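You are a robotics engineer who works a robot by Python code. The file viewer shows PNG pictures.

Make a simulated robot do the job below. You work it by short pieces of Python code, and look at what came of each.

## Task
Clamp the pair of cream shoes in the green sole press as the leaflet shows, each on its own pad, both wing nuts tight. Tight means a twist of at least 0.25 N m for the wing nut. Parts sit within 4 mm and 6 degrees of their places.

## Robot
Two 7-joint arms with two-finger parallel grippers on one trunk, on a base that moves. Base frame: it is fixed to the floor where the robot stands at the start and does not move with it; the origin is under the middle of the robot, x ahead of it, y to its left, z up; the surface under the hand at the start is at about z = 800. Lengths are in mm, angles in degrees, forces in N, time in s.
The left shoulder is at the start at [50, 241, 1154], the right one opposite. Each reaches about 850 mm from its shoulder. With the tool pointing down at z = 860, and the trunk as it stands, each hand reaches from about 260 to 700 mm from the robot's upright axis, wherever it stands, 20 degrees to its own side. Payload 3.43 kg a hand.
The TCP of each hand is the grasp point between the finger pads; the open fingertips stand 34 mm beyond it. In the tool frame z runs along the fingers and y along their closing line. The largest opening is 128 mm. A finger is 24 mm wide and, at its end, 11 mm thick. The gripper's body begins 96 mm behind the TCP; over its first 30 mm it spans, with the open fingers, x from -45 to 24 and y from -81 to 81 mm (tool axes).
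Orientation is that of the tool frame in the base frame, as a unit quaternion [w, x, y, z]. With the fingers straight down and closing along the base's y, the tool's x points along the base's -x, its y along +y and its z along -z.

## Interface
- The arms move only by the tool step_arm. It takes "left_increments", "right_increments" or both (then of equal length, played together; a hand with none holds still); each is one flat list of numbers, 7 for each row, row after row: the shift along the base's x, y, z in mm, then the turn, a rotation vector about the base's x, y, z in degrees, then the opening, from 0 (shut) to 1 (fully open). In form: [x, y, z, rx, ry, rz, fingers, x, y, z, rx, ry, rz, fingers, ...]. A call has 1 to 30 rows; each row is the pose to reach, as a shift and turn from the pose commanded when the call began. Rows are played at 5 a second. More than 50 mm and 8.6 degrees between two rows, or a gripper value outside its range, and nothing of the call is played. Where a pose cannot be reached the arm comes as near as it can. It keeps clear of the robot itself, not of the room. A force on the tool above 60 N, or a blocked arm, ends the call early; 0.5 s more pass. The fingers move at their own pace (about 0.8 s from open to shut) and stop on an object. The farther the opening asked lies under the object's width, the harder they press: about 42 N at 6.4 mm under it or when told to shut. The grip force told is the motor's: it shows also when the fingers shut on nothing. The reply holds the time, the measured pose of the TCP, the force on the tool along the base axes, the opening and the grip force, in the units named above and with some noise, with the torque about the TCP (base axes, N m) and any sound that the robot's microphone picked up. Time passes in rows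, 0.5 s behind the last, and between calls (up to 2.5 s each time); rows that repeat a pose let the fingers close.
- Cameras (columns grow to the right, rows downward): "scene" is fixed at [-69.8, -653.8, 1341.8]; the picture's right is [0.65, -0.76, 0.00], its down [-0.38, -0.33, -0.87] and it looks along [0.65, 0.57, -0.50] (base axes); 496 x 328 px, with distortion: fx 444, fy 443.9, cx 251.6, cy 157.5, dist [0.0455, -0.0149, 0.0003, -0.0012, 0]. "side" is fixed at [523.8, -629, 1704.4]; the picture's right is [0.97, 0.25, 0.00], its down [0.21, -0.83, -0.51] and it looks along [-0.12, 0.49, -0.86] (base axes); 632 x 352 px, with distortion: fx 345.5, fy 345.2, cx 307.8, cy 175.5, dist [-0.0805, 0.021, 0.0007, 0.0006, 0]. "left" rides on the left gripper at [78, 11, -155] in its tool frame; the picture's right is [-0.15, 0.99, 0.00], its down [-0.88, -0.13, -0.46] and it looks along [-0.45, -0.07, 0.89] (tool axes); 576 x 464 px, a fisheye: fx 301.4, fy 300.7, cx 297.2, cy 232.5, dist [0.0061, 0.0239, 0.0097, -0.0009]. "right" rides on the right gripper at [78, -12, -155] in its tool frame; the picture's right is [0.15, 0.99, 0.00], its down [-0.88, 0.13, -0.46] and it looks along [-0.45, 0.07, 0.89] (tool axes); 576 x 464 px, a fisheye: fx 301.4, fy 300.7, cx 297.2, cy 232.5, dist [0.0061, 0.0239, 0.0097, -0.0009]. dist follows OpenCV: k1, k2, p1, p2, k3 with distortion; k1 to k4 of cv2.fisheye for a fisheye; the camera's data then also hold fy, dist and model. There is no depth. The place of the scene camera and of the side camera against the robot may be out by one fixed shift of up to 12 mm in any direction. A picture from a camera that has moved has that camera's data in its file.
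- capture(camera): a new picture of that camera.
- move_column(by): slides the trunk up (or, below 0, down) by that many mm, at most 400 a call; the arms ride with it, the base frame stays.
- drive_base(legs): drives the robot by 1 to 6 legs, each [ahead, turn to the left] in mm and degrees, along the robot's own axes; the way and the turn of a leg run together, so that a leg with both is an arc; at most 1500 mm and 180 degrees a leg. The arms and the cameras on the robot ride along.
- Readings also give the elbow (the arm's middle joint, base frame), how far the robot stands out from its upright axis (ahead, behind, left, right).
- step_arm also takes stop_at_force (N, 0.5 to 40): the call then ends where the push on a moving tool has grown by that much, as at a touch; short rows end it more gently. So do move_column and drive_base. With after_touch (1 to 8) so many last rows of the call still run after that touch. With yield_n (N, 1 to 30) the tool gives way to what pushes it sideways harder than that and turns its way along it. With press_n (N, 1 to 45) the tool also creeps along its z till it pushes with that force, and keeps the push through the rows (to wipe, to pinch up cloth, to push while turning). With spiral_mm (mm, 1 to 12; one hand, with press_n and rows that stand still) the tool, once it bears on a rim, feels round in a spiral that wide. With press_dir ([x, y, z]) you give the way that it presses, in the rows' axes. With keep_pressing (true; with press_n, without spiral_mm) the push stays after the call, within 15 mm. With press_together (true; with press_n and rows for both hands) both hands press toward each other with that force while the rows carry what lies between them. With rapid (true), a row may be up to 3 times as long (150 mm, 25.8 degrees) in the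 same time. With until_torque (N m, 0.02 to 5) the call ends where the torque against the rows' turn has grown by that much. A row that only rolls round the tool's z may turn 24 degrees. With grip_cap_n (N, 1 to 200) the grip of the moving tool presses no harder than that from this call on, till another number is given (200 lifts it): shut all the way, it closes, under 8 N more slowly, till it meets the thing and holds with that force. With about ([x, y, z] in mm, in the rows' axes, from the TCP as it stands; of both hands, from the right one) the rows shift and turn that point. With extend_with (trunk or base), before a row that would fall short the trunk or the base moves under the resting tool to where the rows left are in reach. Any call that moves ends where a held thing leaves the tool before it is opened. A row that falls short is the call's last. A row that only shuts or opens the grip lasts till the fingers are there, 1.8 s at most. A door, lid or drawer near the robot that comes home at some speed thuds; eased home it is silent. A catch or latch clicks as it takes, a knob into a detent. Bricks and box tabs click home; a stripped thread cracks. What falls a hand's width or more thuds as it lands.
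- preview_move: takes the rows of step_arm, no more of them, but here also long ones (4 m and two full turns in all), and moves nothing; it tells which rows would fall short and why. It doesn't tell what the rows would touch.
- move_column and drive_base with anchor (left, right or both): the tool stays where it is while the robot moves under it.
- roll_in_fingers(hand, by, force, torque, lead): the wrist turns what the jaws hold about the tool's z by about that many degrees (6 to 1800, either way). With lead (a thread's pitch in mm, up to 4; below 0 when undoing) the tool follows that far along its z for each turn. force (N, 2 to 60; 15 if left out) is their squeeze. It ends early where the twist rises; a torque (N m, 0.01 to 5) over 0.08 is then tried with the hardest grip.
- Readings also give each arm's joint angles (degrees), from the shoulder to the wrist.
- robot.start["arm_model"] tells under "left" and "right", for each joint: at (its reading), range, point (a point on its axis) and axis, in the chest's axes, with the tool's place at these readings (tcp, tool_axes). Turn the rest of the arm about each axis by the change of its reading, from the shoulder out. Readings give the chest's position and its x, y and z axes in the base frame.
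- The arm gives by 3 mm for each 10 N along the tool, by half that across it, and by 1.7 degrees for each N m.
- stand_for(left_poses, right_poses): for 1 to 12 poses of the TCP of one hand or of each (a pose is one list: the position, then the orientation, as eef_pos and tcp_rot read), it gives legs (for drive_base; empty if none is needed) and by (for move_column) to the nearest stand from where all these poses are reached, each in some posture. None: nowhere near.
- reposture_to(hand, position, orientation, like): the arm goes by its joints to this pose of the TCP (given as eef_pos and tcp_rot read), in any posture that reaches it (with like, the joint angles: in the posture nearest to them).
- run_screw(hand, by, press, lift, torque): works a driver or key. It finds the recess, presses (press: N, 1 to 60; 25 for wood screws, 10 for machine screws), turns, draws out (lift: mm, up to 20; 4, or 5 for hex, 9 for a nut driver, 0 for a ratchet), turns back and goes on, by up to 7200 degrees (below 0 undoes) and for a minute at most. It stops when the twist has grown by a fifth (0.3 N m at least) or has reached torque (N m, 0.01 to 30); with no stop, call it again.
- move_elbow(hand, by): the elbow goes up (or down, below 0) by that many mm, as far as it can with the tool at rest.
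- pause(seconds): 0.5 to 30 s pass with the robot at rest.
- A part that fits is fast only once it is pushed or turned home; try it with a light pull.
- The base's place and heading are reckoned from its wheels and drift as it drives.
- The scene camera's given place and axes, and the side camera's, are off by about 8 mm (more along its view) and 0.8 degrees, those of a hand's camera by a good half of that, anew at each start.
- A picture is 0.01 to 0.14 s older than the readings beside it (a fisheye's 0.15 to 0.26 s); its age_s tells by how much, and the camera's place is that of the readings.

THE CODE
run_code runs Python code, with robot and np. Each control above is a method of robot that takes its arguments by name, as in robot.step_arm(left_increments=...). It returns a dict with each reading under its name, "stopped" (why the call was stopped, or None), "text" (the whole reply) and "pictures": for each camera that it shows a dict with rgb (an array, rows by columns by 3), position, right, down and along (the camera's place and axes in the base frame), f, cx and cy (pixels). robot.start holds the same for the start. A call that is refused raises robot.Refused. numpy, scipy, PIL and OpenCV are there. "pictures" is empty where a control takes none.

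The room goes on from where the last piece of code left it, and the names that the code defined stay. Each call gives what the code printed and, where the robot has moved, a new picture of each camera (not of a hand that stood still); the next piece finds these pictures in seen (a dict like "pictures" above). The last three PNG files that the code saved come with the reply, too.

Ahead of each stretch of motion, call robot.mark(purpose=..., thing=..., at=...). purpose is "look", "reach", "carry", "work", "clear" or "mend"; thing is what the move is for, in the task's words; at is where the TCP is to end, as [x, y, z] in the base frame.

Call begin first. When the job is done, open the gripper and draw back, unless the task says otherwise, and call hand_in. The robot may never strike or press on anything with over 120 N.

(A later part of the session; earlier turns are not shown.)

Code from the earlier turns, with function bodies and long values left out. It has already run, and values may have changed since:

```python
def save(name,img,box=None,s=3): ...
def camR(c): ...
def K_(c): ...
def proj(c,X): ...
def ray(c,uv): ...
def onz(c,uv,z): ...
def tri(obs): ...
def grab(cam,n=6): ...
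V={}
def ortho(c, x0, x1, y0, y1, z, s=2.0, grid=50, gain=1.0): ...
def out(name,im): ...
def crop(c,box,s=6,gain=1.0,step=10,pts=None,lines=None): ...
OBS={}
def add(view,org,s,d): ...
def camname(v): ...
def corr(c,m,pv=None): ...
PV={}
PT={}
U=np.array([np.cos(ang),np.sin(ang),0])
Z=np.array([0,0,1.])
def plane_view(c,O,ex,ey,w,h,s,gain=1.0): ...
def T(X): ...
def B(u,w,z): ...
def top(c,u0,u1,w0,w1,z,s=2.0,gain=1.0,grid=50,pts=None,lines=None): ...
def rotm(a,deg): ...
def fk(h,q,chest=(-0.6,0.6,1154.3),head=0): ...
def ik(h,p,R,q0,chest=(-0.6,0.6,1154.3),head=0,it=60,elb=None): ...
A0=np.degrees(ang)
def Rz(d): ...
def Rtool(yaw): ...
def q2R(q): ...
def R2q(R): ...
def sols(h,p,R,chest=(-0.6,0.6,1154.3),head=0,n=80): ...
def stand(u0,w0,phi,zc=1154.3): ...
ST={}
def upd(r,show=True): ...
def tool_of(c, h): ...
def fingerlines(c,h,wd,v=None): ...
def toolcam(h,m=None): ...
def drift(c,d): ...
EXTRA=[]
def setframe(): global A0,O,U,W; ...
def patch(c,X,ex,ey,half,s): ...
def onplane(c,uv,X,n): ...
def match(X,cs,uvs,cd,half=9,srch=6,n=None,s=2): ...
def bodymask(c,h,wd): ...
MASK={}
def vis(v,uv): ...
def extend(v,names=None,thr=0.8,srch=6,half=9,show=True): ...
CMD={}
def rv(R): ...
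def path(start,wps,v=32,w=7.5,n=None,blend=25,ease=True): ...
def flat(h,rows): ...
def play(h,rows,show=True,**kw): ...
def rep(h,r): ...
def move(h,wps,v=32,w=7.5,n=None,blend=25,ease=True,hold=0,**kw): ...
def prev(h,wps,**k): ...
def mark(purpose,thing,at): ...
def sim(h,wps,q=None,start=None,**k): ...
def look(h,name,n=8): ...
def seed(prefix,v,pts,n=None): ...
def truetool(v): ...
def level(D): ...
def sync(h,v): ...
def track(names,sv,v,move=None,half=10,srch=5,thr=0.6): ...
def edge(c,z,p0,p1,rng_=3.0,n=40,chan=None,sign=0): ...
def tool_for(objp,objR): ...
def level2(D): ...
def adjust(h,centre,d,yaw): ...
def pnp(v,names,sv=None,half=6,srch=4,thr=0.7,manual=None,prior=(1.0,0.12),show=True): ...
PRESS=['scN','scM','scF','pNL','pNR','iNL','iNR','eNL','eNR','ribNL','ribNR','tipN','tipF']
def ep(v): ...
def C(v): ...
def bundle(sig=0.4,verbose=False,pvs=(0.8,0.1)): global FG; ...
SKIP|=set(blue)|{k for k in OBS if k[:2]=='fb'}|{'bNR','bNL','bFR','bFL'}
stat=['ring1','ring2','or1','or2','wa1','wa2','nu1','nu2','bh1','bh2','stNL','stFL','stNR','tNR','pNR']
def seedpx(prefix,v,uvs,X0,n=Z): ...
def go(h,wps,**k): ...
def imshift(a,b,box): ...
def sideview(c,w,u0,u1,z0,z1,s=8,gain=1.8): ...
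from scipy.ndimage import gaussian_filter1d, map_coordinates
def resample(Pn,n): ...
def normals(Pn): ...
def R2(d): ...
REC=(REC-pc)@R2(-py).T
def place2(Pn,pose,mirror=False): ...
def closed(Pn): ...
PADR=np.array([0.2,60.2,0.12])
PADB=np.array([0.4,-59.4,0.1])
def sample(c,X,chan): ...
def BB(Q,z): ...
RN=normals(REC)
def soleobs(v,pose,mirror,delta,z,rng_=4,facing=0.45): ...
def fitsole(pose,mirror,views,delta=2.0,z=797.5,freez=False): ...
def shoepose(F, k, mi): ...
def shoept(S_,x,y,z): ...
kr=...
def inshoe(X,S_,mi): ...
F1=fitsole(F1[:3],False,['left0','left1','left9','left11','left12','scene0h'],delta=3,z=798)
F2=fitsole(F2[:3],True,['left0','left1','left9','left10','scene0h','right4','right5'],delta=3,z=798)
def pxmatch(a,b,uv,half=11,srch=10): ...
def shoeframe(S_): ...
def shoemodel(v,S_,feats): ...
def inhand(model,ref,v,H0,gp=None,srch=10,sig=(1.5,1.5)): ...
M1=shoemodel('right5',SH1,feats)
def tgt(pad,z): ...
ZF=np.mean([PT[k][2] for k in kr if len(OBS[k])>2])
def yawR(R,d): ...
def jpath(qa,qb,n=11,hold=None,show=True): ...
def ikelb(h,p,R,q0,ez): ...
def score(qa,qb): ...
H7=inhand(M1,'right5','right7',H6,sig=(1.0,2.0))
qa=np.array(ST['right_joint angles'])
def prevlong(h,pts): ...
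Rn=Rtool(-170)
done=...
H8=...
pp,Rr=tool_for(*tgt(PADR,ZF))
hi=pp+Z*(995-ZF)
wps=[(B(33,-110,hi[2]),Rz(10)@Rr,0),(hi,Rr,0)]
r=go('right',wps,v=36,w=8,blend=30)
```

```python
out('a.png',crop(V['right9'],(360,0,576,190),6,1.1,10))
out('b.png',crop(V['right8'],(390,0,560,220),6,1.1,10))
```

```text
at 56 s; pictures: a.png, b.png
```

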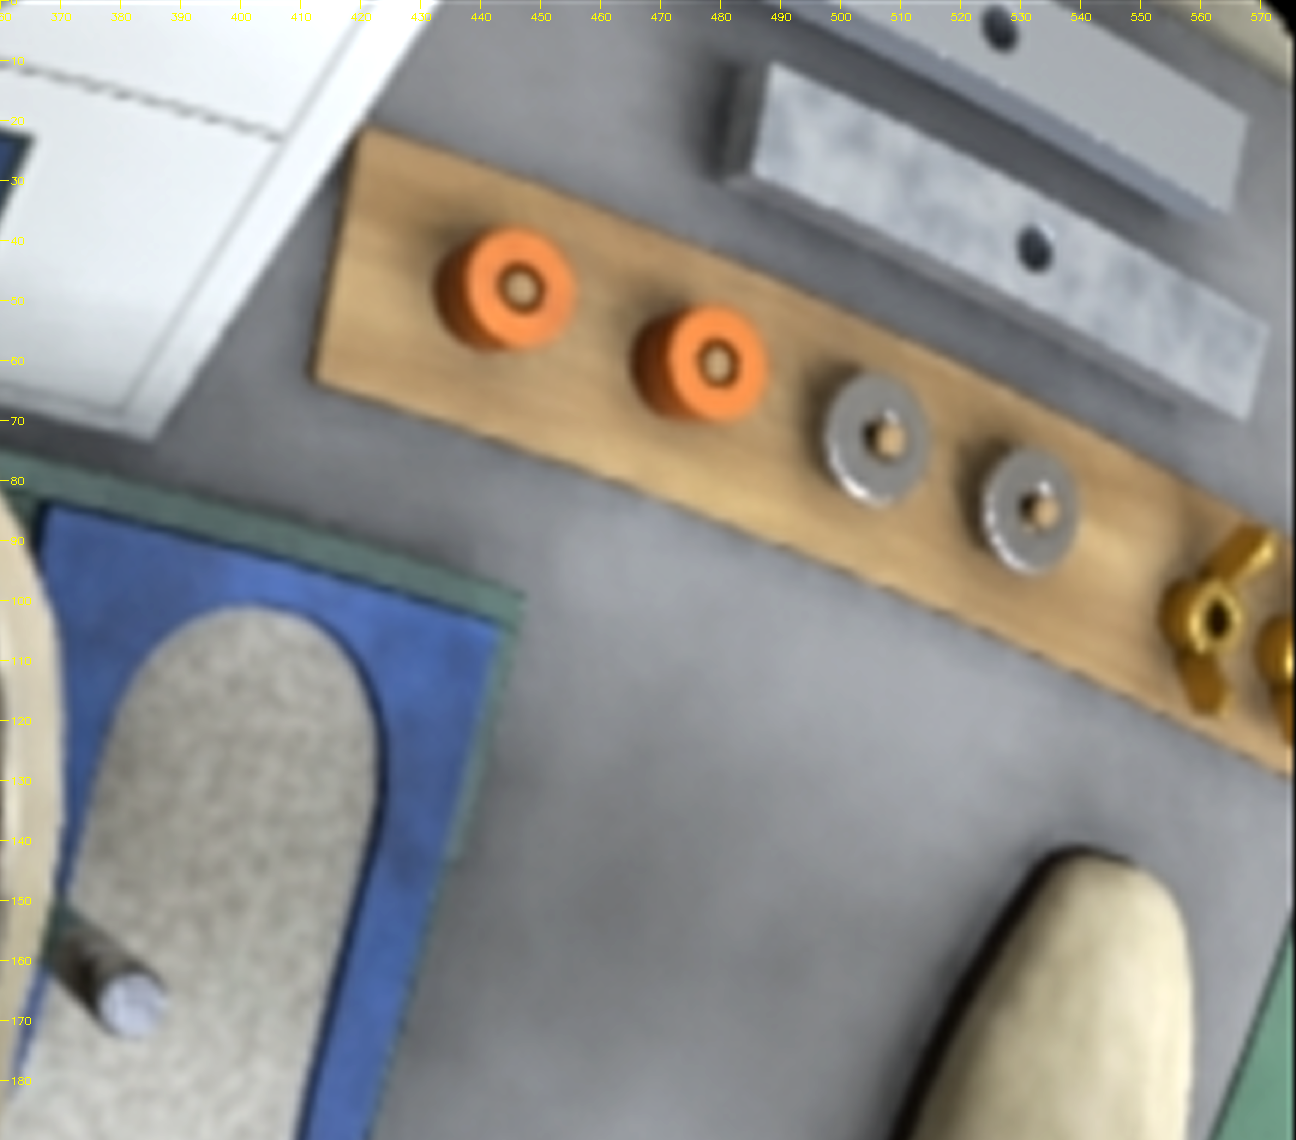

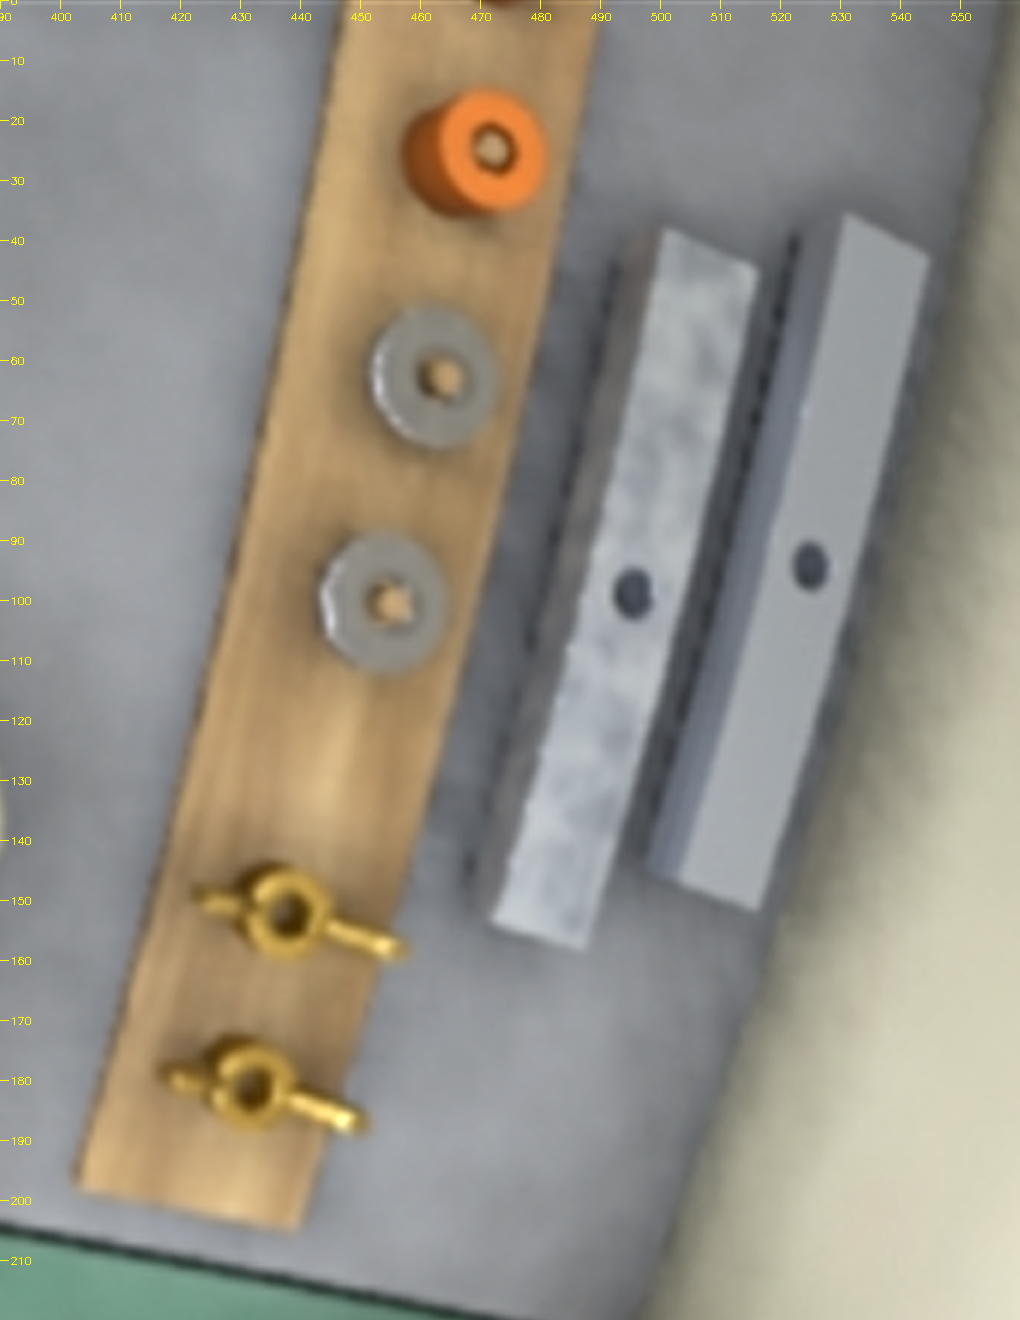

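```python
def tocam(h,H): tc=toolcam(h); Rc=camR(tc); return Rc@(H[0]-tc['position']),Rc@H[1]
def fromcam(h,Hc): tc=toolcam(h); Rc=camR(tc); return Rc.T@Hc[0]+tc['position'],Rc.T@Hc[1]
Hc=tocam('right',H7)
add('right9',(360,0),6,dict(or1=(521,289),or2=(717,364),wa1=(889,438),wa2=(1043,511),nu1=(1217,620),bh1=(1035,249),bh2=(999,28),tipF=(133,1004),pFR=(526,594),stNL=(315,379),stFL=(364,125),
   b1LF=(772,62),b1LN=(751,174),b1RF=(1270,324),b1RN=(1247,421),b2RF=(1248,117),b2RN=(1229,213)))
add('right9',(0,0),2.4,dict(ring2=(1272,691),pFL=(627,141)))
add('right8',(390,0),6,dict(or2=(494,149),wa1=(445,378),wa2=(395,603),nu1=(289,916),nu2=(253,1089),bh1=(633,593),bh2=(810,566),stNR=(77,1187),stFR=(298,1230),
   b1LN=(664,226),b1LF=(759,267),b1RN=(491,920),b1RF=(586,950),b2LN=(846,212),b2LF=(931,257),b2RN=(678,880),b2RF=(757,911)))
add('side0',(215,190),6,dict(b1LN=(1161,323),b1LF=(1218,341),b1RN=(1066,668),b1RF=(1131,690),b2LN=(1274,315),b2LF=(1331,335),b2RN=(1190,660),b2RF=(1253,682)))
add('scene0',(220,140),6,dict(b2LN=(825,94),b2LF=(864,72),b2RF=(1247,240),b2RN=(1205,273),b1LN=(790,158),b1RF=(1234,320),b1RN=(1190,349)))
SKIP|={'ring1'}
extend('right8',['ring2','tNR'],thr=0.75); extend('right7',['ring2','tNR','scN','pb0','pb1','pb2','pr0','pr2','pr4','pNR'],thr=0.65,half=10)
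def level3(D):
    z=np.array([D[k][2] for k in D if k[:2] in('b1','b2','bh')]); r=list((z-z.mean())/0.3)
    z=np.array([D[k][2] for k in D if k[:2] in('pr','pb')]); return r+list((z-z.mean())/0.25)
EXTRA[:]=[level,level2,level3]
bundle()
for k in ['tipN','tipF','scM','pr4','ring2','or1','or2','wa1','wa2','nu1','nu2','bh1','bh2','b1LN','b1LF','b1RN','b1RF','b2LN','b2LF','b2RN','b2RF','stNL','tNR']: print(k,np.round(T(PT[k]),1))
for v in ['right5','right7','right8','right9']: print(v,np.round(T(truetool(v)[0]),1),np.round(PV[v],2))
```

```text
right8 2 {'ring2': [-0.1, -1.6], 'tNR': [-0.2, -0.8]}
right7 7 {'ring2': [0.1, -4.1], 'pb0': [-1.2, 0.1], 'pb1': [-0.3, 0.3], 'pb2': [-0.1, -0.0], 'pr0': [-1.3, 1.4], 'pr2': [-1.0, 1.4], 'pNR': [-0.7, -0.7]}
cost 191.6 dof 664 FG [65.3 11.6 34. ] drift [-2.93 -0.88  0.22] [-0.19  0.5  -0.01] [0.5  0.67 0.06]
left [ 4.73  1.28 -5.62 -0.41  0.53  0.45] [0.38 0.43 1.11 0.07 0.07 0.08]
right [ 3.35 -0.53  5.04  0.45 -0.27 -0.53] [0.36 0.41 1.07 0.07 0.07 0.08]
frame [469.13 -71.72   0.  ] -8.026
ring2 [ -73.4 -327.2  891.1] [0.5 0.5 1.1] 15 {'right7': [1.7, 0.0]}
tipN [-69.3   0.4 932.7]
tipF [ 69.1   0.5 974.6]
scM [  0.2   0.2 818.4]
pr4 [-45.1  80.6 824.7]
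ring2 [ -73.4 -327.2  891.1]
or1 [211.5 -99.3 822.1]
or2 [ 211.5 -149.3  822.1]
wa1 [ 211.7 -199.9  820.1]
wa2 [ 211.3 -249.7  819.9]
nu1 [ 208.3 -320.9  816.5]
nu2 [ 212.  -360.6  816.4]
bh1 [ 269.8 -229.7  819.9]
bh2 [ 316.5 -207.7  819.9]
b1LN [ 256.6 -149.6  819.8]
b1LF [ 283.1 -149.1  819.9]
b1RN [ 256.9 -309.6  819.7]
b1RF [ 283.7 -309.6  819.7]
b2LN [ 303.8 -127.8  819.8]
b2LF [ 330.1 -127.6  819.8]
b2RN [ 303.6 -287.7  819.7]
b2RF [ 329.6 -287.9  819.7]
stNL [182.3 -64.8 802.7]
tNR [-172.9 -409.   797.5]
right5 [ -33.  -204.5  847.5] [ 0.36  0.53 -2.66 -0.03  0.   -0.04]
right7 [ -23.9 -213.2 1046.9] [ 0.72 -0.48  1.82 -0.01 -0.06  0.07]
right8 [  30.5 -360.9 1027.9] [-0.62 -1.27  1.47 -0.   -0.11 -0.1 ]
right9 [  35.1   61.6 1039.8] [-0.54  0.   -1.32  0.06  0.28 -0.11]
at 56 s; pictures: none, as the robot has not moved
```

```python
ZF=np.mean([PT[k][2] for k in kr if len(OBS[k])>2]); ZR=ZF+3.3
HOLD=fromcam('right',Hc); print('tool in shoe',-HOLD[1].T@HOLD[0])
pp,Rr=tool_for(*tgt(PADR,ZF)); print(T(pp))
sync('right','right9'); CMD['right'][2]=0
r=go('right',[(pp+Z*120-U*1,Rr,0),(pp+Z*11,Rr,0)],v=28)
look('right','right10',10)
V['left14']=grab('left',8); MASK['left14']=MASK['left13']
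H10=inhand(M1,'right5','right10',HOLD,sig=(1.0,2.0))
out('a.png',crop(V['right10'],(100,0,576,340),3,1.1,20,pts=proj(C('right10'),np.array([PT[k] for k in PRESS+['pFL','pFR']])),lines=[proj(C('right10'),BB(closed(place2(REC,PADR)),ZR)),proj(C('right10'),BB(closed(place2(REC,PADB,True)),ZR))]))
out('b.png',crop(V['left14'],(0,0,240,280),4.5,1.8,20))
```

```text
tool in shoe [32.69668647  1.89050753 43.15091421]
[ 32.89265529  62.15898311 867.87862899]
t 58.0 right tcp [ 33.1  62.9 878. ] rot [   0.    -0.2 -180. ] F [ 0.3 -0.1 -5.5] M [-0.01 -0.11 -0.03] w 71.8 gf 41.7
   q [99.4, 9.4, -112.3, 78.8, -76.2, 72.0, 87.7] elbow [  -1. -221. 1201.] chest z 1159.4 stopped None ["right joints allow a turn about the tool's z of: [100.0, -260.0]"]
right10 cam-implied tcp [ 31.67  63.27 877.87] minus cmd [-1.23  1.11 -1.01] [-0.21  0.19  0.23]
in hand change [ 0.07 -0.08  0.27  0.03 -0.03  0.02] n 7 rms px 0.39
at 58 s; pictures: scene, right, side, a.png, b.png
```

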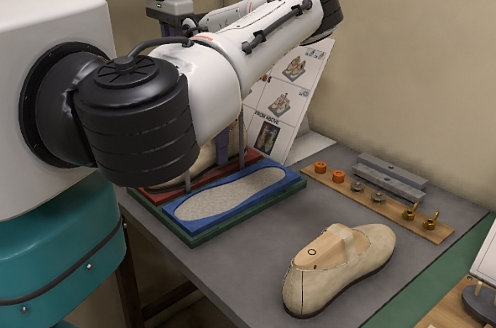

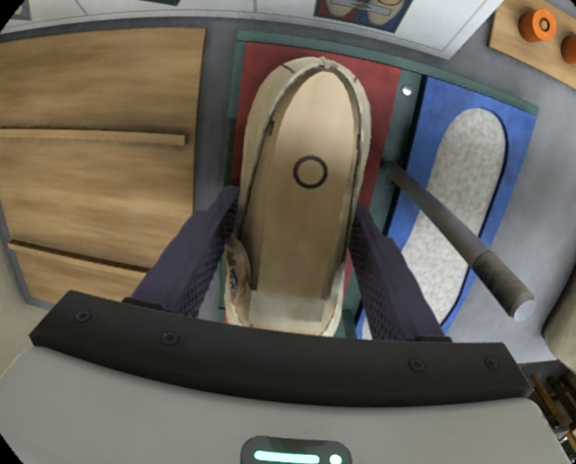

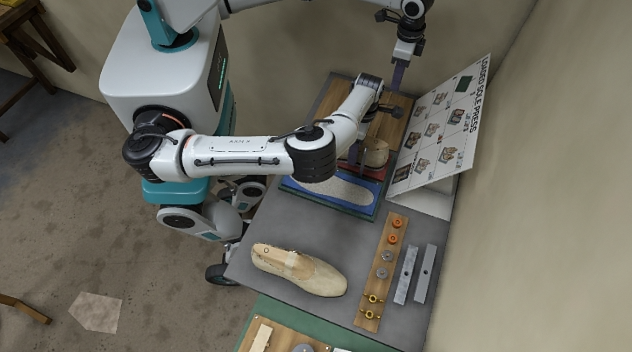

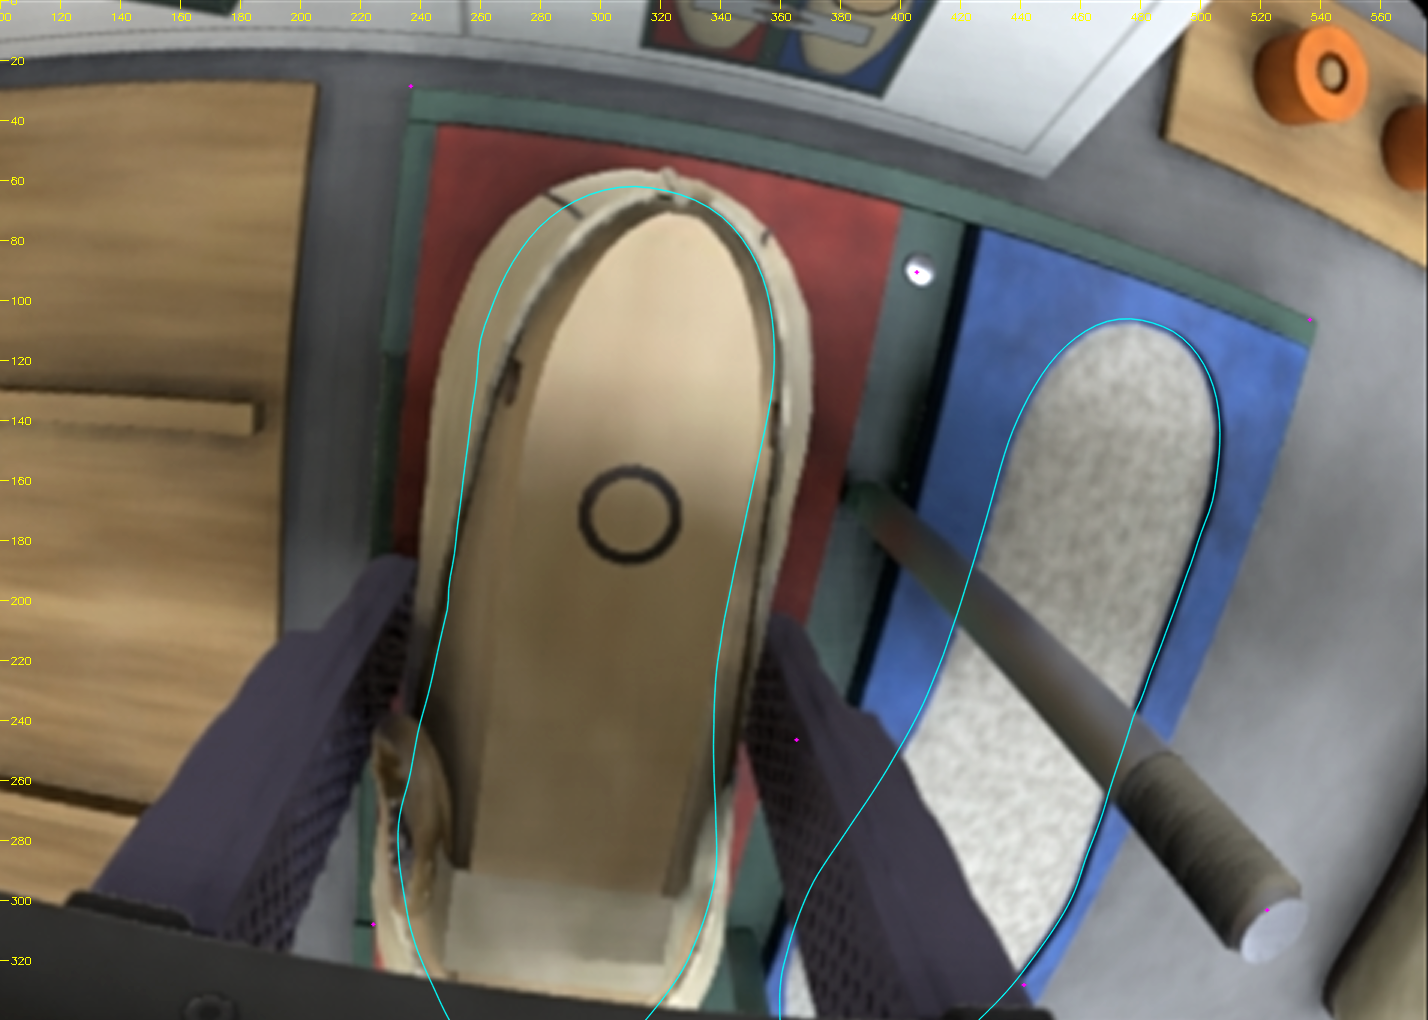

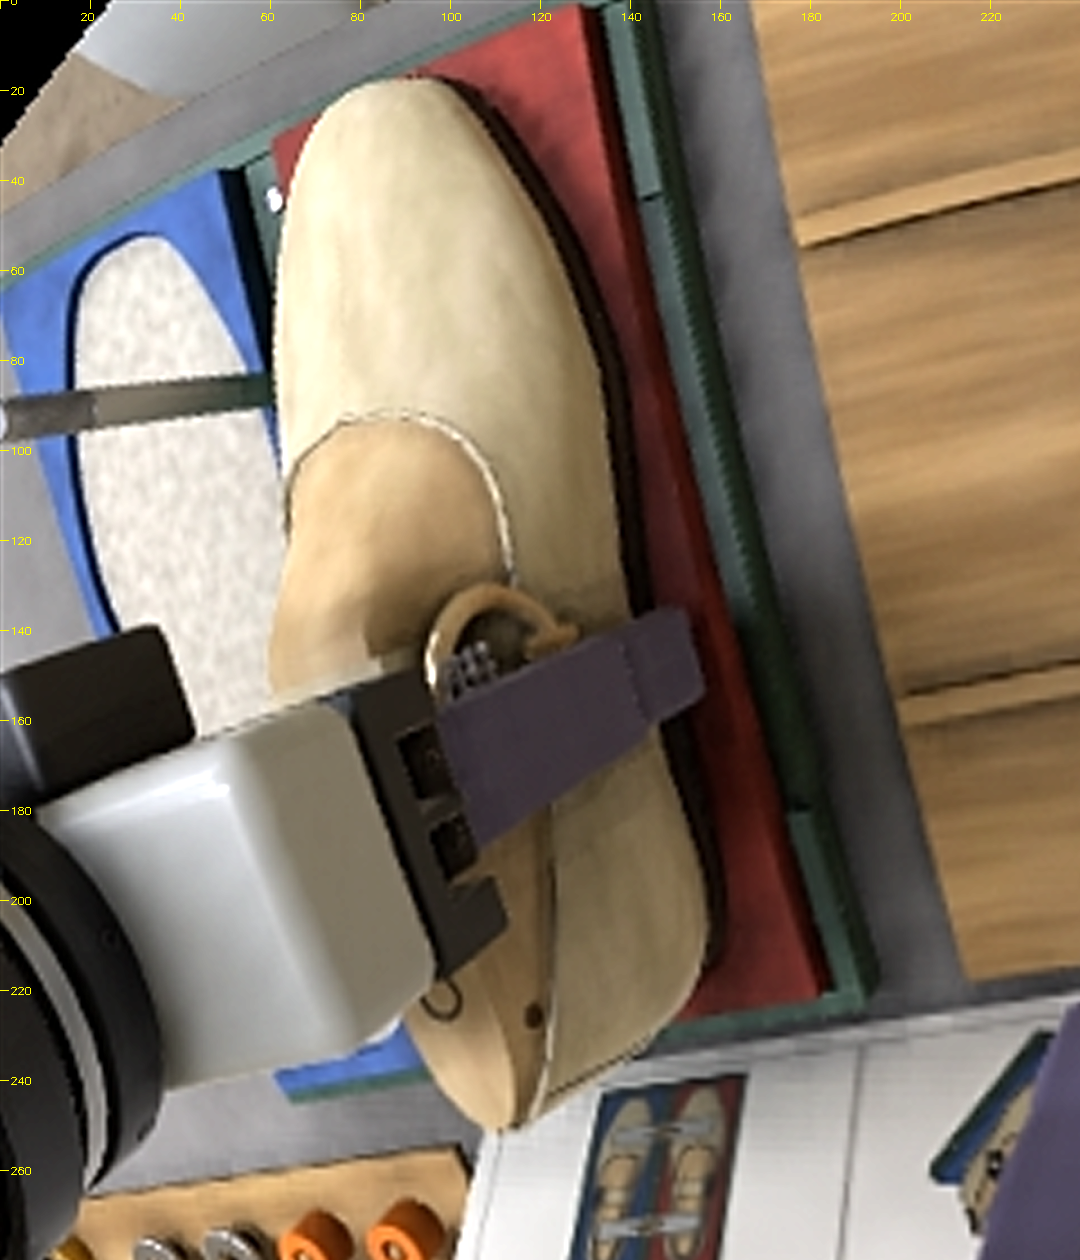

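```python
add('right10',(100,0),3,dict(tipF=(1274,931),scF=(920,270),pFL=(411,87),pFR=(1317,321),or1=(1332,74),stNL=(1165,137)))
bundle()
ZF=np.mean([PT[k][2] for k in kr if len(OBS[k])>2]); ZR=ZF+3.3
p10,R10=truetool('right10'); HOLD=fromcam('right',Hc)
so=T(p10+R10@HOLD[0]); sr=Rz(-A0)@rv(R10@HOLD[1]@Rz(-A0)); print('shoe',so,sr,'felt',ZF,np.round(PV['right10'],2))
c=C('right10')
print('red far',edge(c,ZR,(138,88),(138,108),chan=(1,-1,0),sign=1),edge(c,ZR,(138,12),(138,35),chan=(1,-1,0),sign=1),'red L',edge(c,ZR,(60,110),(135,110),chan=(1,-1,0),sign=-1),'red R',edge(c,ZR,(80,10),(135,10),chan=(1,-1,0),sign=1))
print('blue far',edge(c,ZR,(138,-105),(138,-14),chan=(-1,0,1),sign=1),'blue R',edge(c,ZR,(40,-109),(135,-109),chan=(-1,0,1),sign=1))
obs=pnp('left14',['scN','eNL','pb0','pb1','pb2','pFL','rk0','rk1','stNL'],sv='left13',half=7,srch=6,prior=(2.5,0.2))
cl=C('left14'); Q=closed(place2(REC-RN*2.3,[so[0],so[1],sr[2]]))
out('a.png',crop(cl,(60,0,200,240),6,2.2,20,lines=[proj(cl,BB(Q,so[2]))]))
```

```text
cost 197.1 dof 676 FG [65.3 11.6 34. ] drift [-3.02 -0.88  0.22] [-0.25  0.45 -0.02] [0.5  0.66 0.06]
left [ 4.69  1.24 -5.87 -0.43  0.53  0.43] [0.37 0.43 1.01 0.07 0.07 0.08]
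right [ 3.41 -0.68  4.96  0.41 -0.28 -0.55] [0.35 0.4  0.96 0.06 0.07 0.07]
frame [469.29 -71.74   0.  ] -7.945
ring2 [ -74.1 -327.   891.5] [0.5 0.5 1. ] 15 {'right7': [1.7, 0.0]}
rFR [140.6 151.7 828.5] [0.8 0.6 1.2] 4 {'side0': [-0.5, 1.5]}
shoe [ -0.90849669  61.41290002 833.67682143] [-0.11350654  0.28420021  0.28974082] felt 825.094613866556 [-0.08 -1.03  0.96 -0.04 -0.08 -0.04]
red far ([137.46, 88.0], [137.39, 108.0], 0.04) ([137.84, 12.0], [137.66, 35.0], 0.04) red L ([60.0, 110.31], [135.0, 110.49], 0.05) red R ([80.0, 10.27], [135.0, 10.53], 0.06)
blue far ([138.77, -105.0], [137.98, -14.0], 0.04) blue R ([40.0, -109.05], [135.0, -109.05], 0.09)
left14 tcp [ 80.89 257.31 998.41] rot [ 0.13 -0.27  0.41] pv [ 1.41 -1.79 -0.2   0.02 -0.11 -0.06] {'scN': [0.3, 0.3], 'pb0': [-0.2, -0.1], 'pb1': [-0.0, -0.0], 'pb2': [-0.1, 0.0], 'pFL': [0.4, -0.2], 'stNL': [-0.4, 0.0]}
at 58 s; pictures: a.png
```

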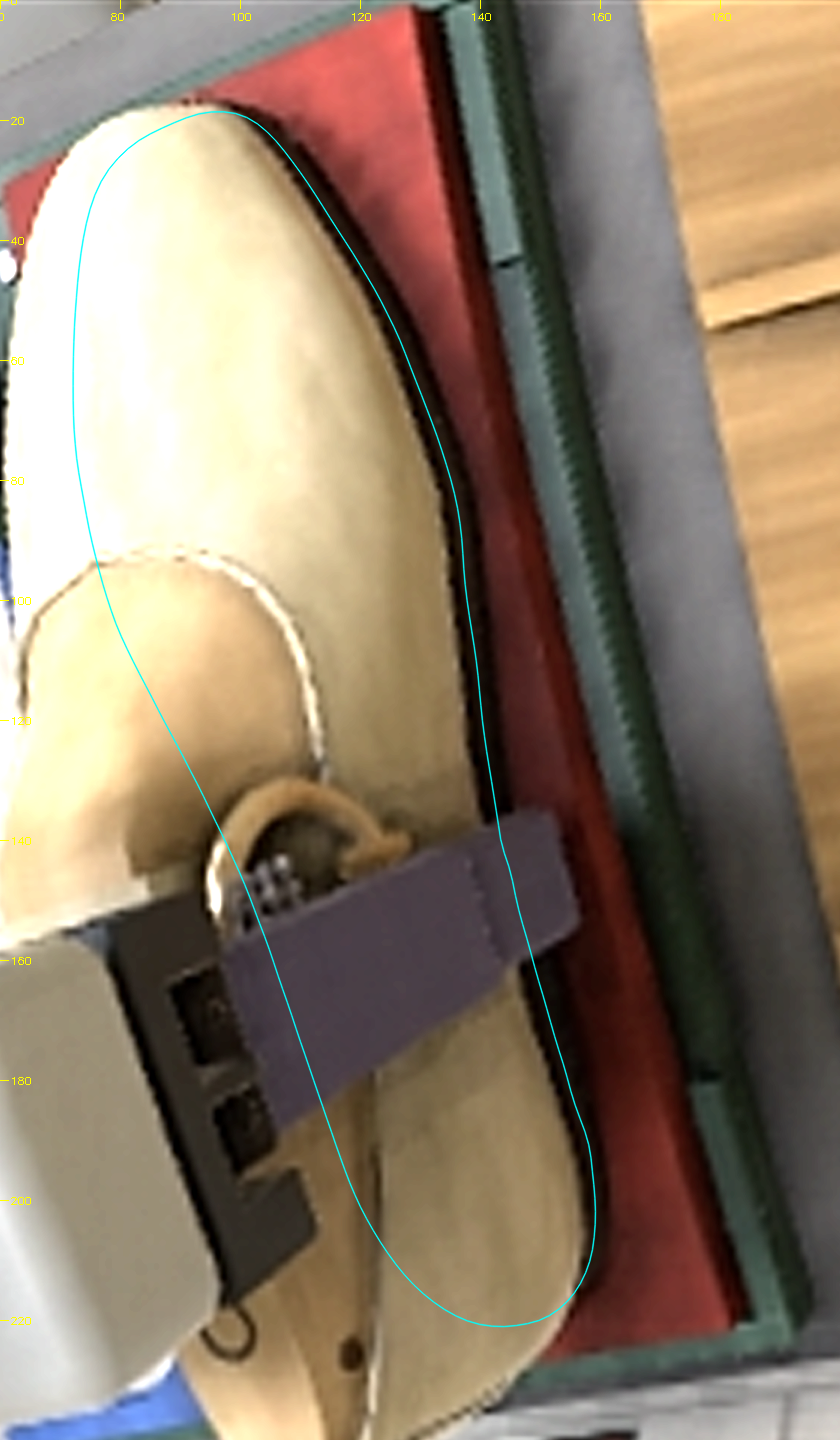

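```python
def soleobs(v,pose,mirror,delta,z,rng_=4,facing=0.45):
    c=C(v); Q=place2(REC-RN*delta,pose,mirror); N=normals(Q); cp=T(c['position'])
    o=np.arange(-rng_,rng_+.01,0.1); res=[]
    for i in range(0,len(Q),2):
        d=cp-np.r_[Q[i],z]
        if (d[:2]@N[i])/d[2]<facing: continue
        t=np.array([-N[i][1],N[i][0]]); G=Q[i]+o[:,None,None]*N[i]+np.linspace(-2.5,2.5,5)[None,:,None]*t
        pr,uv=sample(c,BB(G,z),(1/3,1/3,1/3)); u0=uv[len(o)//2,2]
        if not vis(v,u0) or u0[0]<3 or u0[1]<3 or u0[0]>c['rgb'].shape[1]-4 or u0[1]>c['rgb'].shape[0]-4: continue
        pr=pr.mean(1); g=gaussian_filter1d(pr,4,order=1); j=g.argmax()
        if 4<j<len(o)-5 and pr[:j].min()<0.75*pr[j:].max() and pr[j:].max()<175: res.append((i,uv[j,2]))
    return res
for v in ['left9','left10']: pnp(v,['ring2','tNR','rk0','rk1','pr4','pr5','pr7'],half=8,show=False)
F1n=fitsole(F1[:3],False,['left0','left1','left9','left11','left12','scene0h'],delta=2,z=799.5,freez=True)
F2n=fitsole(F2[:3],True,['left0','left1','left9','left10','scene0h','right4','right5','right9'],delta=2,z=799.5,freez=True)
for k,F,mi in [('ring1',F1n,1),('ring2',F2n,-1)]: print(k,((T(PT[k])[:2]-F[:2])@R2(F[2]))*[1,mi],PT[k][2]-F[4])
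print('ring in my shoe model',M1[0][1])
# sole edge in left14
for z in (831,833,835):
    ob=soleobs('left14',[so[0],so[1],sr[2]],False,0.5,z,3.5,0.3); Q=place2(REC-RN*2.0,[so[0],so[1],sr[2]]); N=normals(Q); I=[a for a,b in ob]
    e=((T(onz(cl,np.array([b for a,b in ob]),z))[:,:2]-Q[I])*N[I]).sum(1); print(z,[(int(Q[i][0]),round(float(x),1)) for i,x in zip(I,e)][::2])
```

```text
[  -1.88 -198.15  185.64    3.31  798.02] {'left0': (30, -0.2, 0.29), 'left1': (34, -0.05, 0.46), 'left11': (21, 0.1, 0.12), 'left12': (21, 0.1, 0.12), 'scene0h': (38, -0.01, 0.22)}
[   8.98 -324.32  183.7     5.02  795.07] {'left0': (43, -0.3, 0.77), 'left1': (43, 0.31, 0.9), 'left9': (42, -0.09, 0.48), 'left10': (34, -0.28, 0.36), 'scene0h': (35, -0.02, 0.46), 'right9': (43, 0.45, 0.41)}
ring1 [82.39939837  1.979393  ] 93.39345200602725
ring2 [83.03968112  2.6890519 ] 96.42862202514277
ring in my shoe model [82.38831498  2.07331824 91.44446845]
831 [(112, 2.5), (101, 2.0), (89, 1.7), (78, 4.1), (66, 4.3), (54, 4.4), (13, 2.3), (1, 2.7), (-9, 2.6), (-21, 3.1), (-33, 2.9), (-44, 2.5), (-56, 2.5), (-67, 2.8), (-79, 2.7), (-90, 2.5), (-101, 2.8), (-112, 2.6)]
833 [(112, 3.3), (101, 2.8), (89, 2.7), (78, -1.5), (19, 3.2), (7, 3.5), (-3, 3.8), (-15, 3.8), (-27, 3.8), (-38, 3.6), (-50, 3.7), (-62, 3.6), (-73, 3.7), (-85, 3.4), (-96, 3.5), (-106, 3.5), (-117, 3.0)]
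835 [(112, 4.1), (101, 3.7), (89, 3.7), (78, -0.8), (66, -1.2), (54, -1.0), (13, 4.2), (1, 4.4), (-9, 4.3), (-21, 4.4), (-33, 4.4), (-44, 4.3), (-56, 4.3), (-67, 4.3), (-79, 4.3), (-90, 4.2), (-101, 4.3), (-112, 4.0)]
at 58 s; pictures: none, as the robot has not moved
```

```python
p,R=adjust('right',B(so[0],so[1],so[2]),(0.6,-1.2,0),-0.17)
rows=[(p-Z*d,R,0) for d in (1,2.5,4,5.5,7,8.2,9.4,10.6,11.8,13)]
r=play('right',rows,stop_at_force=8)
look('right','right11',8)
H11=inhand(M1,'right5','right11',HOLD,sig=(1.0,2.0))
def regfrom(v,sv,names,half=9,srch=14,prior=(2,0.2)):
    """register v by pixel matches to a nearby view sv"""
    m={}
    for k in names:
        uv=OBS[k][sv] if sv in OBS[k] else proj(C(sv),PT[k])[0]
        try: r=pxmatch(sv,v,uv,half,srch)
        except Exception: r=None
        if r is not None and r[1]>0.7: m[k]=r[0]
    return pnp(v,[],manual=m,prior=prior)
obs=pnp('right11',['scF','pFL','pFR','or1','stNL','tipF'],sv='right10',half=7,srch=5,prior=(2,0.2))
p11r,R11r=truetool('right11'); print('shoe',T(p11r+R11r@H11[0]),Rz(-A0)@rv(R11r@H11[1]@Rz(-A0)))
V['left15']=grab('left',8); MASK['left15']=MASK['left13']
out('a.png',crop(V['left15'],(60,0,200,240),6,2.2,20))
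```

```text
t 60.3 right tcp [ 34.   61.  873.6] rot [ -0.2  -0.2 179.6] F [ 0.8 -0.3 -5.3] M [ 0.02 -0.12  0.01] w 71.8 gf 41.9
   q [98.9, 9.7, -112.6, 78.9, -76.7, 71.3, 88.1] elbow [   3. -225. 1200.] chest z 1159.3 stopped stopped in row 9 (right hand): the force on the tool changed by as much as was asked; the commanded pose now lies on the row's line, as far along as the tool got ["right joints allow a turn about the tool's z of: [100.0, -260.0]", "stopped in row 9 (right hand): the force on the tool changed by as much as was asked; the commanded pose now lies on the row's line, as far along as the tool got"]
right11 cam-implied tcp [ 32.92  61.04 871.16] minus cmd [-1.08  0.01 -2.44] [-0.06  0.08 -0.01]
in hand change [-0.08 -0.09 -0.12  0.16  0.34  0.27] n 7 rms px 0.36
right11 tcp [ 32.51  62.38 870.79] rot [ -0.08  -0.23 179.68] pv [-1.36  0.14  0.43  0.04 -0.01 -0.15] {'scF': [0.0, 0.2], 'pFL': [-0.0, 0.0], 'pFR': [-0.1, 0.0], 'stNL': [0.1, -0.3]}
shoe [ -0.56450523  60.47199862 827.94455961] [0.26947046 0.64410214 0.08107799]
at 60 s; pictures: scene, right, side, a.png
```

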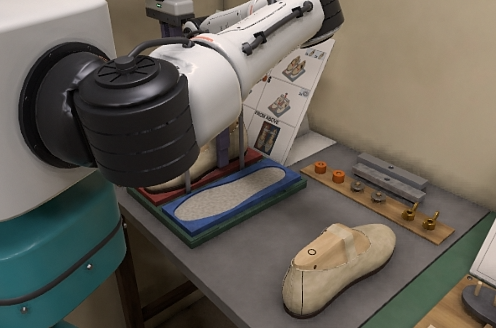

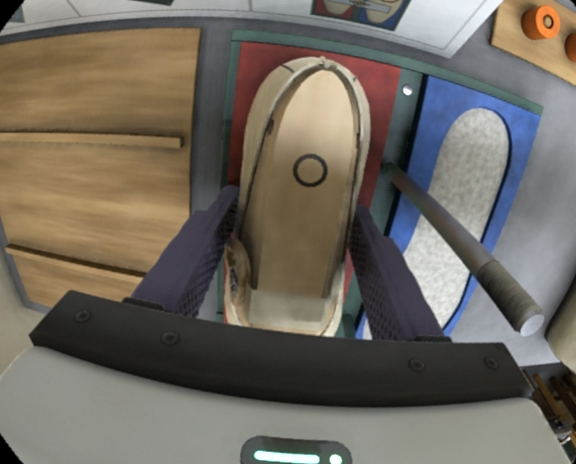

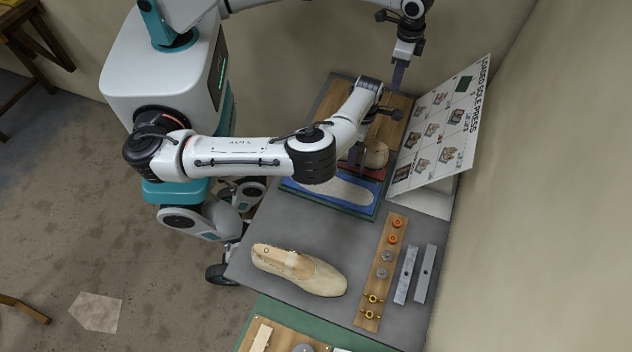

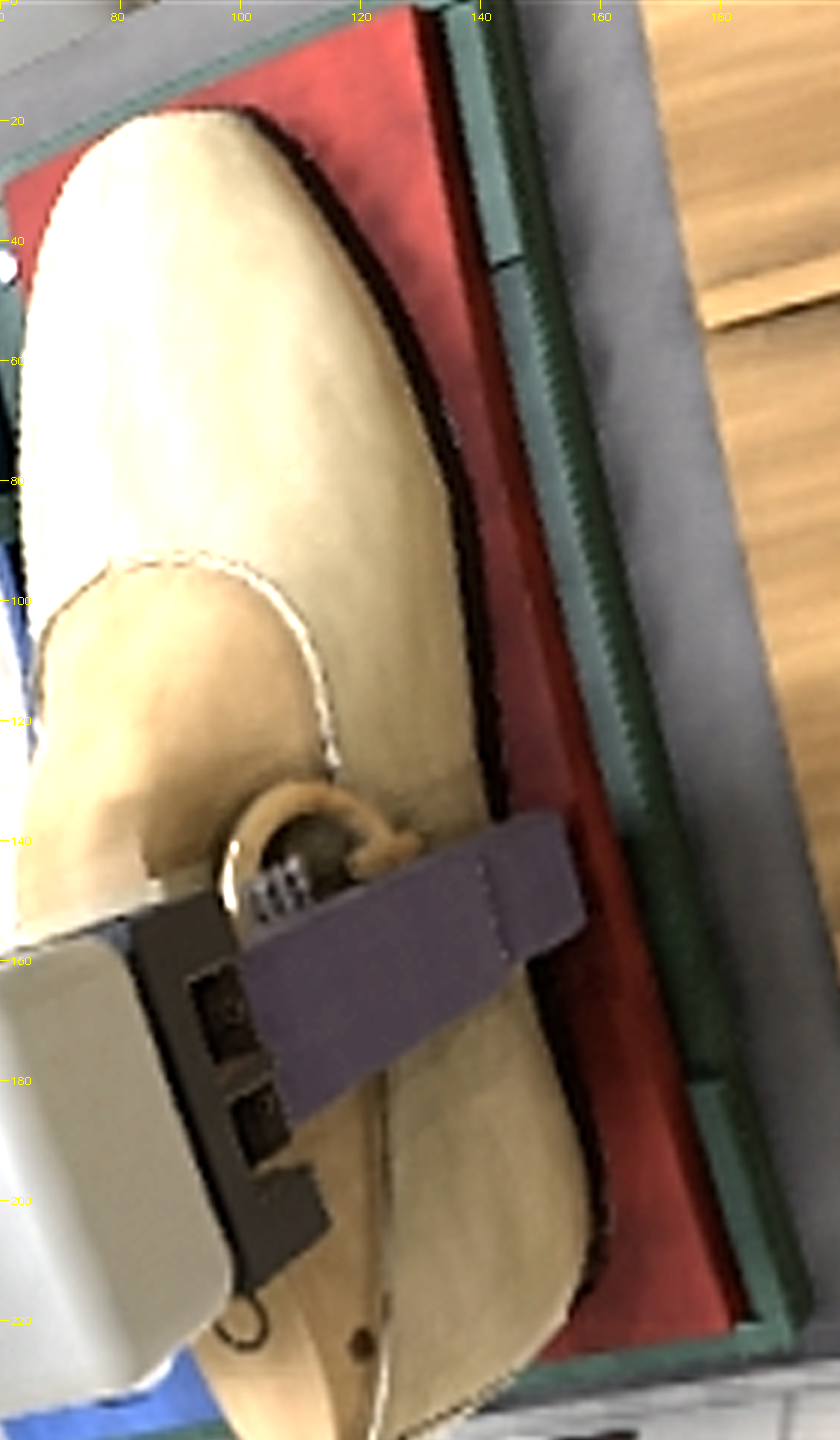

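```python
sync('right','right11'); CMD['right'][2]=0
p,R,_=CMD['right']
r=play('right',[(p-Z*2.2,R,0),(p-Z*2.2,R,0),(p-Z*2.2,R,0)])
mark('clear','cream shoe (right)',p+Z*120)
r=play('right',[(p-Z*2.2,R,0.68)])
look('right','right12',8)
obs=pnp('right12',['scF','pFL','pFR','or1','stNL','tipF'],sv='right10',half=7,srch=5,prior=(2,0.2))
H12=inhand(M1,'right5','right12',H11,sig=(3.0,2.0))
p12r,R12r=truetool('right12'); print('shoe',T(p12r+R12r@H12[0]),Rz(-A0)@rv(R12r@H12[1]@Rz(-A0)))
V['left16']=grab('left',8); MASK['left16']=MASK['left13']
out('a.png',crop(V['left16'],(60,0,200,240),6,2.2,20))
```

```text
t 60.9 right tcp [ 34.   60.7 873.6] rot [  0.   -0.4 179.5] F [ 1.8  0.3 -1. ] M [ 0.06 -0.03  0.04] w 71.8 gf 41.8
   q [98.9, 9.9, -112.6, 79.1, -76.9, 71.1, 88.2] elbow [   2. -222. 1201.] chest z 1159.5 stopped None ["right joints allow a turn about the tool's z of: [100.0, -260.0]"]
t 61.9 right tcp [ 34.1  60.8 873.8] rot [ -0.4   0.2 179.7] F [0.3 0.  0.2] M [-0.02  0.01  0.  ] w 87.1 gf 0.0
   q [98.9, 9.7, -112.7, 79.0, -76.9, 71.3, 88.3] elbow [   2. -223. 1200.] chest z 1159.5 stopped None ["right joints allow a turn about the tool's z of: [100.0, -260.0]"]
right12 cam-implied tcp [ 33.56  61.81 870.78] minus cmd [ 1.05 -0.57  2.19] [-0.13 -0.18 -0.05]
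right12 tcp [ 32.69  62.28 870.45] rot [ -0.38  -0.17 179.65] pv [-0.38  0.63  0.67  0.02 -0.07 -0.06] {'scF': [0.1, 0.2], 'pFL': [-0.0, -0.0], 'pFR': [-0.2, 0.0], 'stNL': [0.1, -0.3]}
in hand change [ 0.02 -0.14 -0.57 -0.33 -0.48 -0.15] n 7 rms px 0.3
shoe [ -0.0408194   60.18261231 826.63996209] [-0.09753919 -0.02652325 -0.09727478]
at 62 s; pictures: scene, right, side, a.png
```

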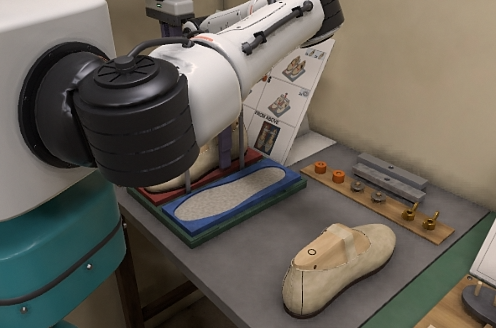

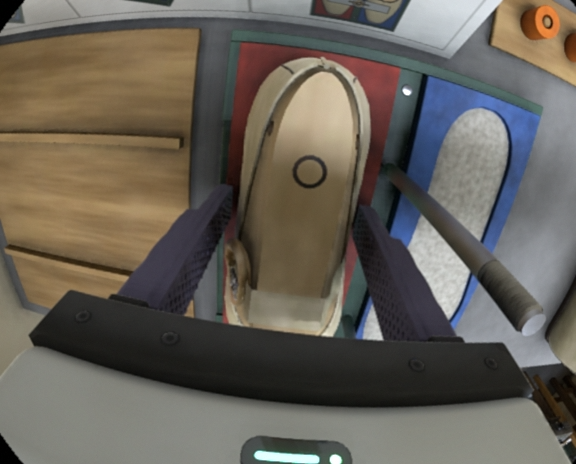

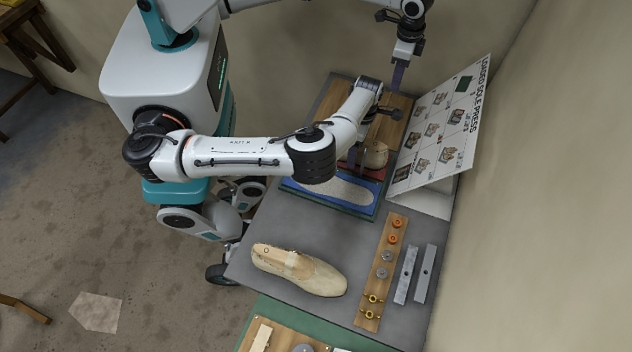

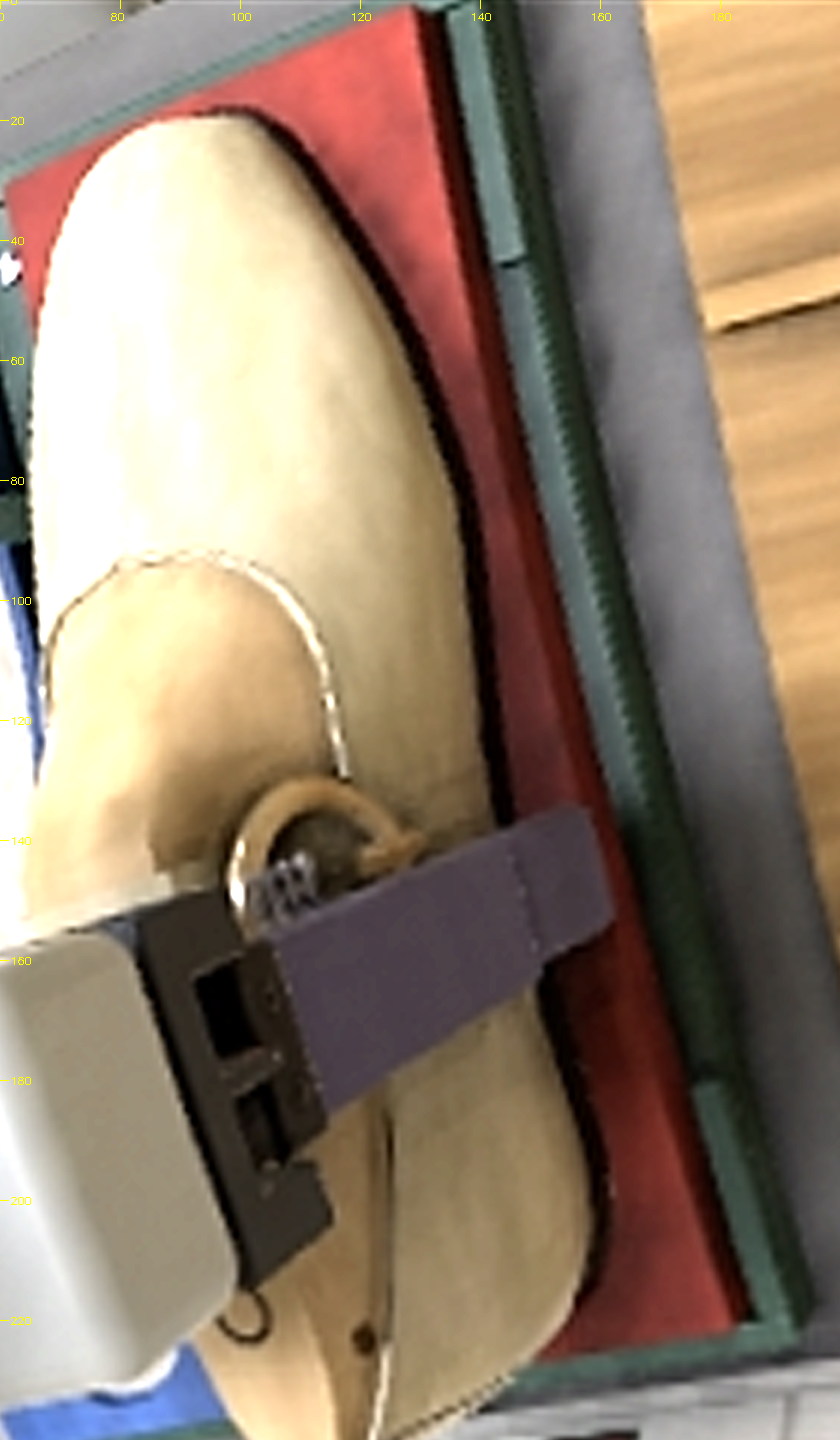

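```python
ZT=798.5
F2=fitsole(F2[:3],True,['left0','left1','left9','left10','scene0h','right4','right5'],delta=2.7,z=ZT)
RING=np.array([82.5,2.15]); SH2=shoepose(F2,'ring2',-1); print(SH2)
g2=shoept(SH2,33,-2.2,ZT+13+34); Rg2=Rtool(SH2[2]-180)
sync('right','right12'); CMD['right'][2]=0.68
p,R,_=CMD['right']; CH=ST['chest position']
wps=[(p+Z*155,R,0.68),(B(20,-60,1030),Rtool(-125),0.72),(B(-5,-230,1015),Rtool(-50),0.75),(g2+Z*125,Rg2,0.75)]
rows=path(CMD['right'],wps,v=42,w=8,blend=35); print(len(rows))
long=[wps[0],wps[1],wps[2],wps[3],(g2,Rg2,0.75),(g2+Z*70,Rg2,0.75),(B(10,-220,930),Rtool(-90),0.75),(B(33,-110,930),Rtool(-175),0.75),(B(33,-61,870),Rtool(-179),0.75)]
long2=[(a,b,c_) for a,b,c_ in long]
print(prevlong('right',[(a,(Rtool(-1) if b is Rg2 else b),c_) for a,b,c_ in long]))
print(prev('right',wps,v=42,w=8,blend=35))
```

```text
[   8.59 -324.24  183.64    2.95  798.5 ] {'left0': (43, -0.15, 0.69), 'left1': (43, 0.4, 0.72), 'left9': (42, 0.15, 0.31), 'left10': (34, -0.3, 0.24), 'scene0h': (35, 0.01, 0.25)}
[   8.46167577 -323.99549867  183.64494138]
29
every row is in reach
right hand would fall short: row 28, 29 (row 28: joint 7 at its end (1 is at the shoulder); short by 2.0 mm and 74.0 degrees; another posture of the arm reaches the last pose; with extend_with the robot looks for a place from which the rows are in reach)
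at 62 s; pictures: scene, side
```

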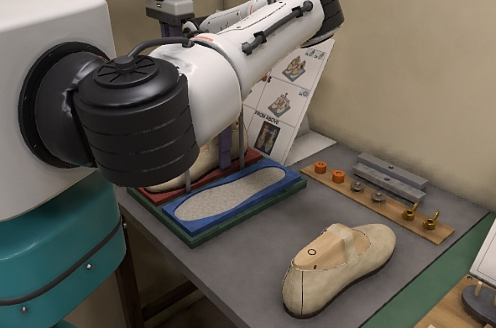

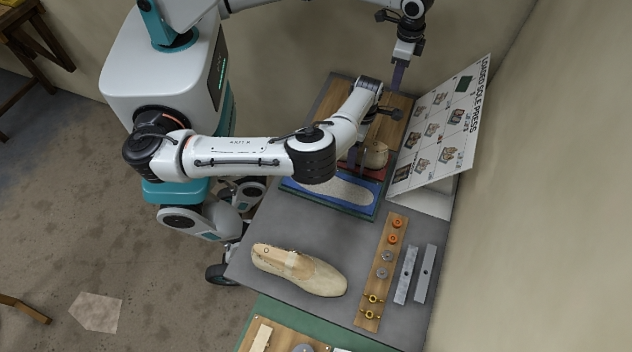

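```python
def flat(h,rows):
    p0,R0,_=CMD[h]; L=[]; last=np.zeros(3)
    for p,R,g in rows:
        r=rv(R@R0.T); n=np.linalg.norm(r)
        if n>1e-6:
            r=min([r*(1+k*360/n) for k in(-1,0,1)],key=lambda x:np.linalg.norm(x-last))
        last=r; L+=[float(x) for x in np.r_[p-p0,r,np.clip(g,0,1)]]
    return L
mark('reach','cream shoe (left)',g2)
r=go('right',wps,v=42,w=8,blend=35)
if r is not None:
    look('right','right13',10)
    out('a.png',crop(V['right13'],(100,0,576,340),3,1.0,20,pts=proj(C('right13'),np.array([PT[k] for k in PRESS+stat]))))
```

```text
t 68.2 right tcp [ -25.  -324.3  969.6] rot [ 0.1 -0.2  3.4] F [-0.3 -0.1  0.1] M [0.01 0.   0.  ] w 96.9 gf 0.0
   q [103.5, 90.8, -92.7, 134.3, -82.6, 97.6, -116.8] elbow [-162. -586. 1159.] chest z 1158.9 stopped None ["right joints allow a turn about the tool's z of: [280.0, -50.0]"]
right13 cam-implied tcp [ -23.39 -323.53  968.85] minus cmd [ 1.23  0.36 -1.65] [ 0.29 -0.12 -0.2 ]
at 68 s; pictures: scene, right, side, a.png
```

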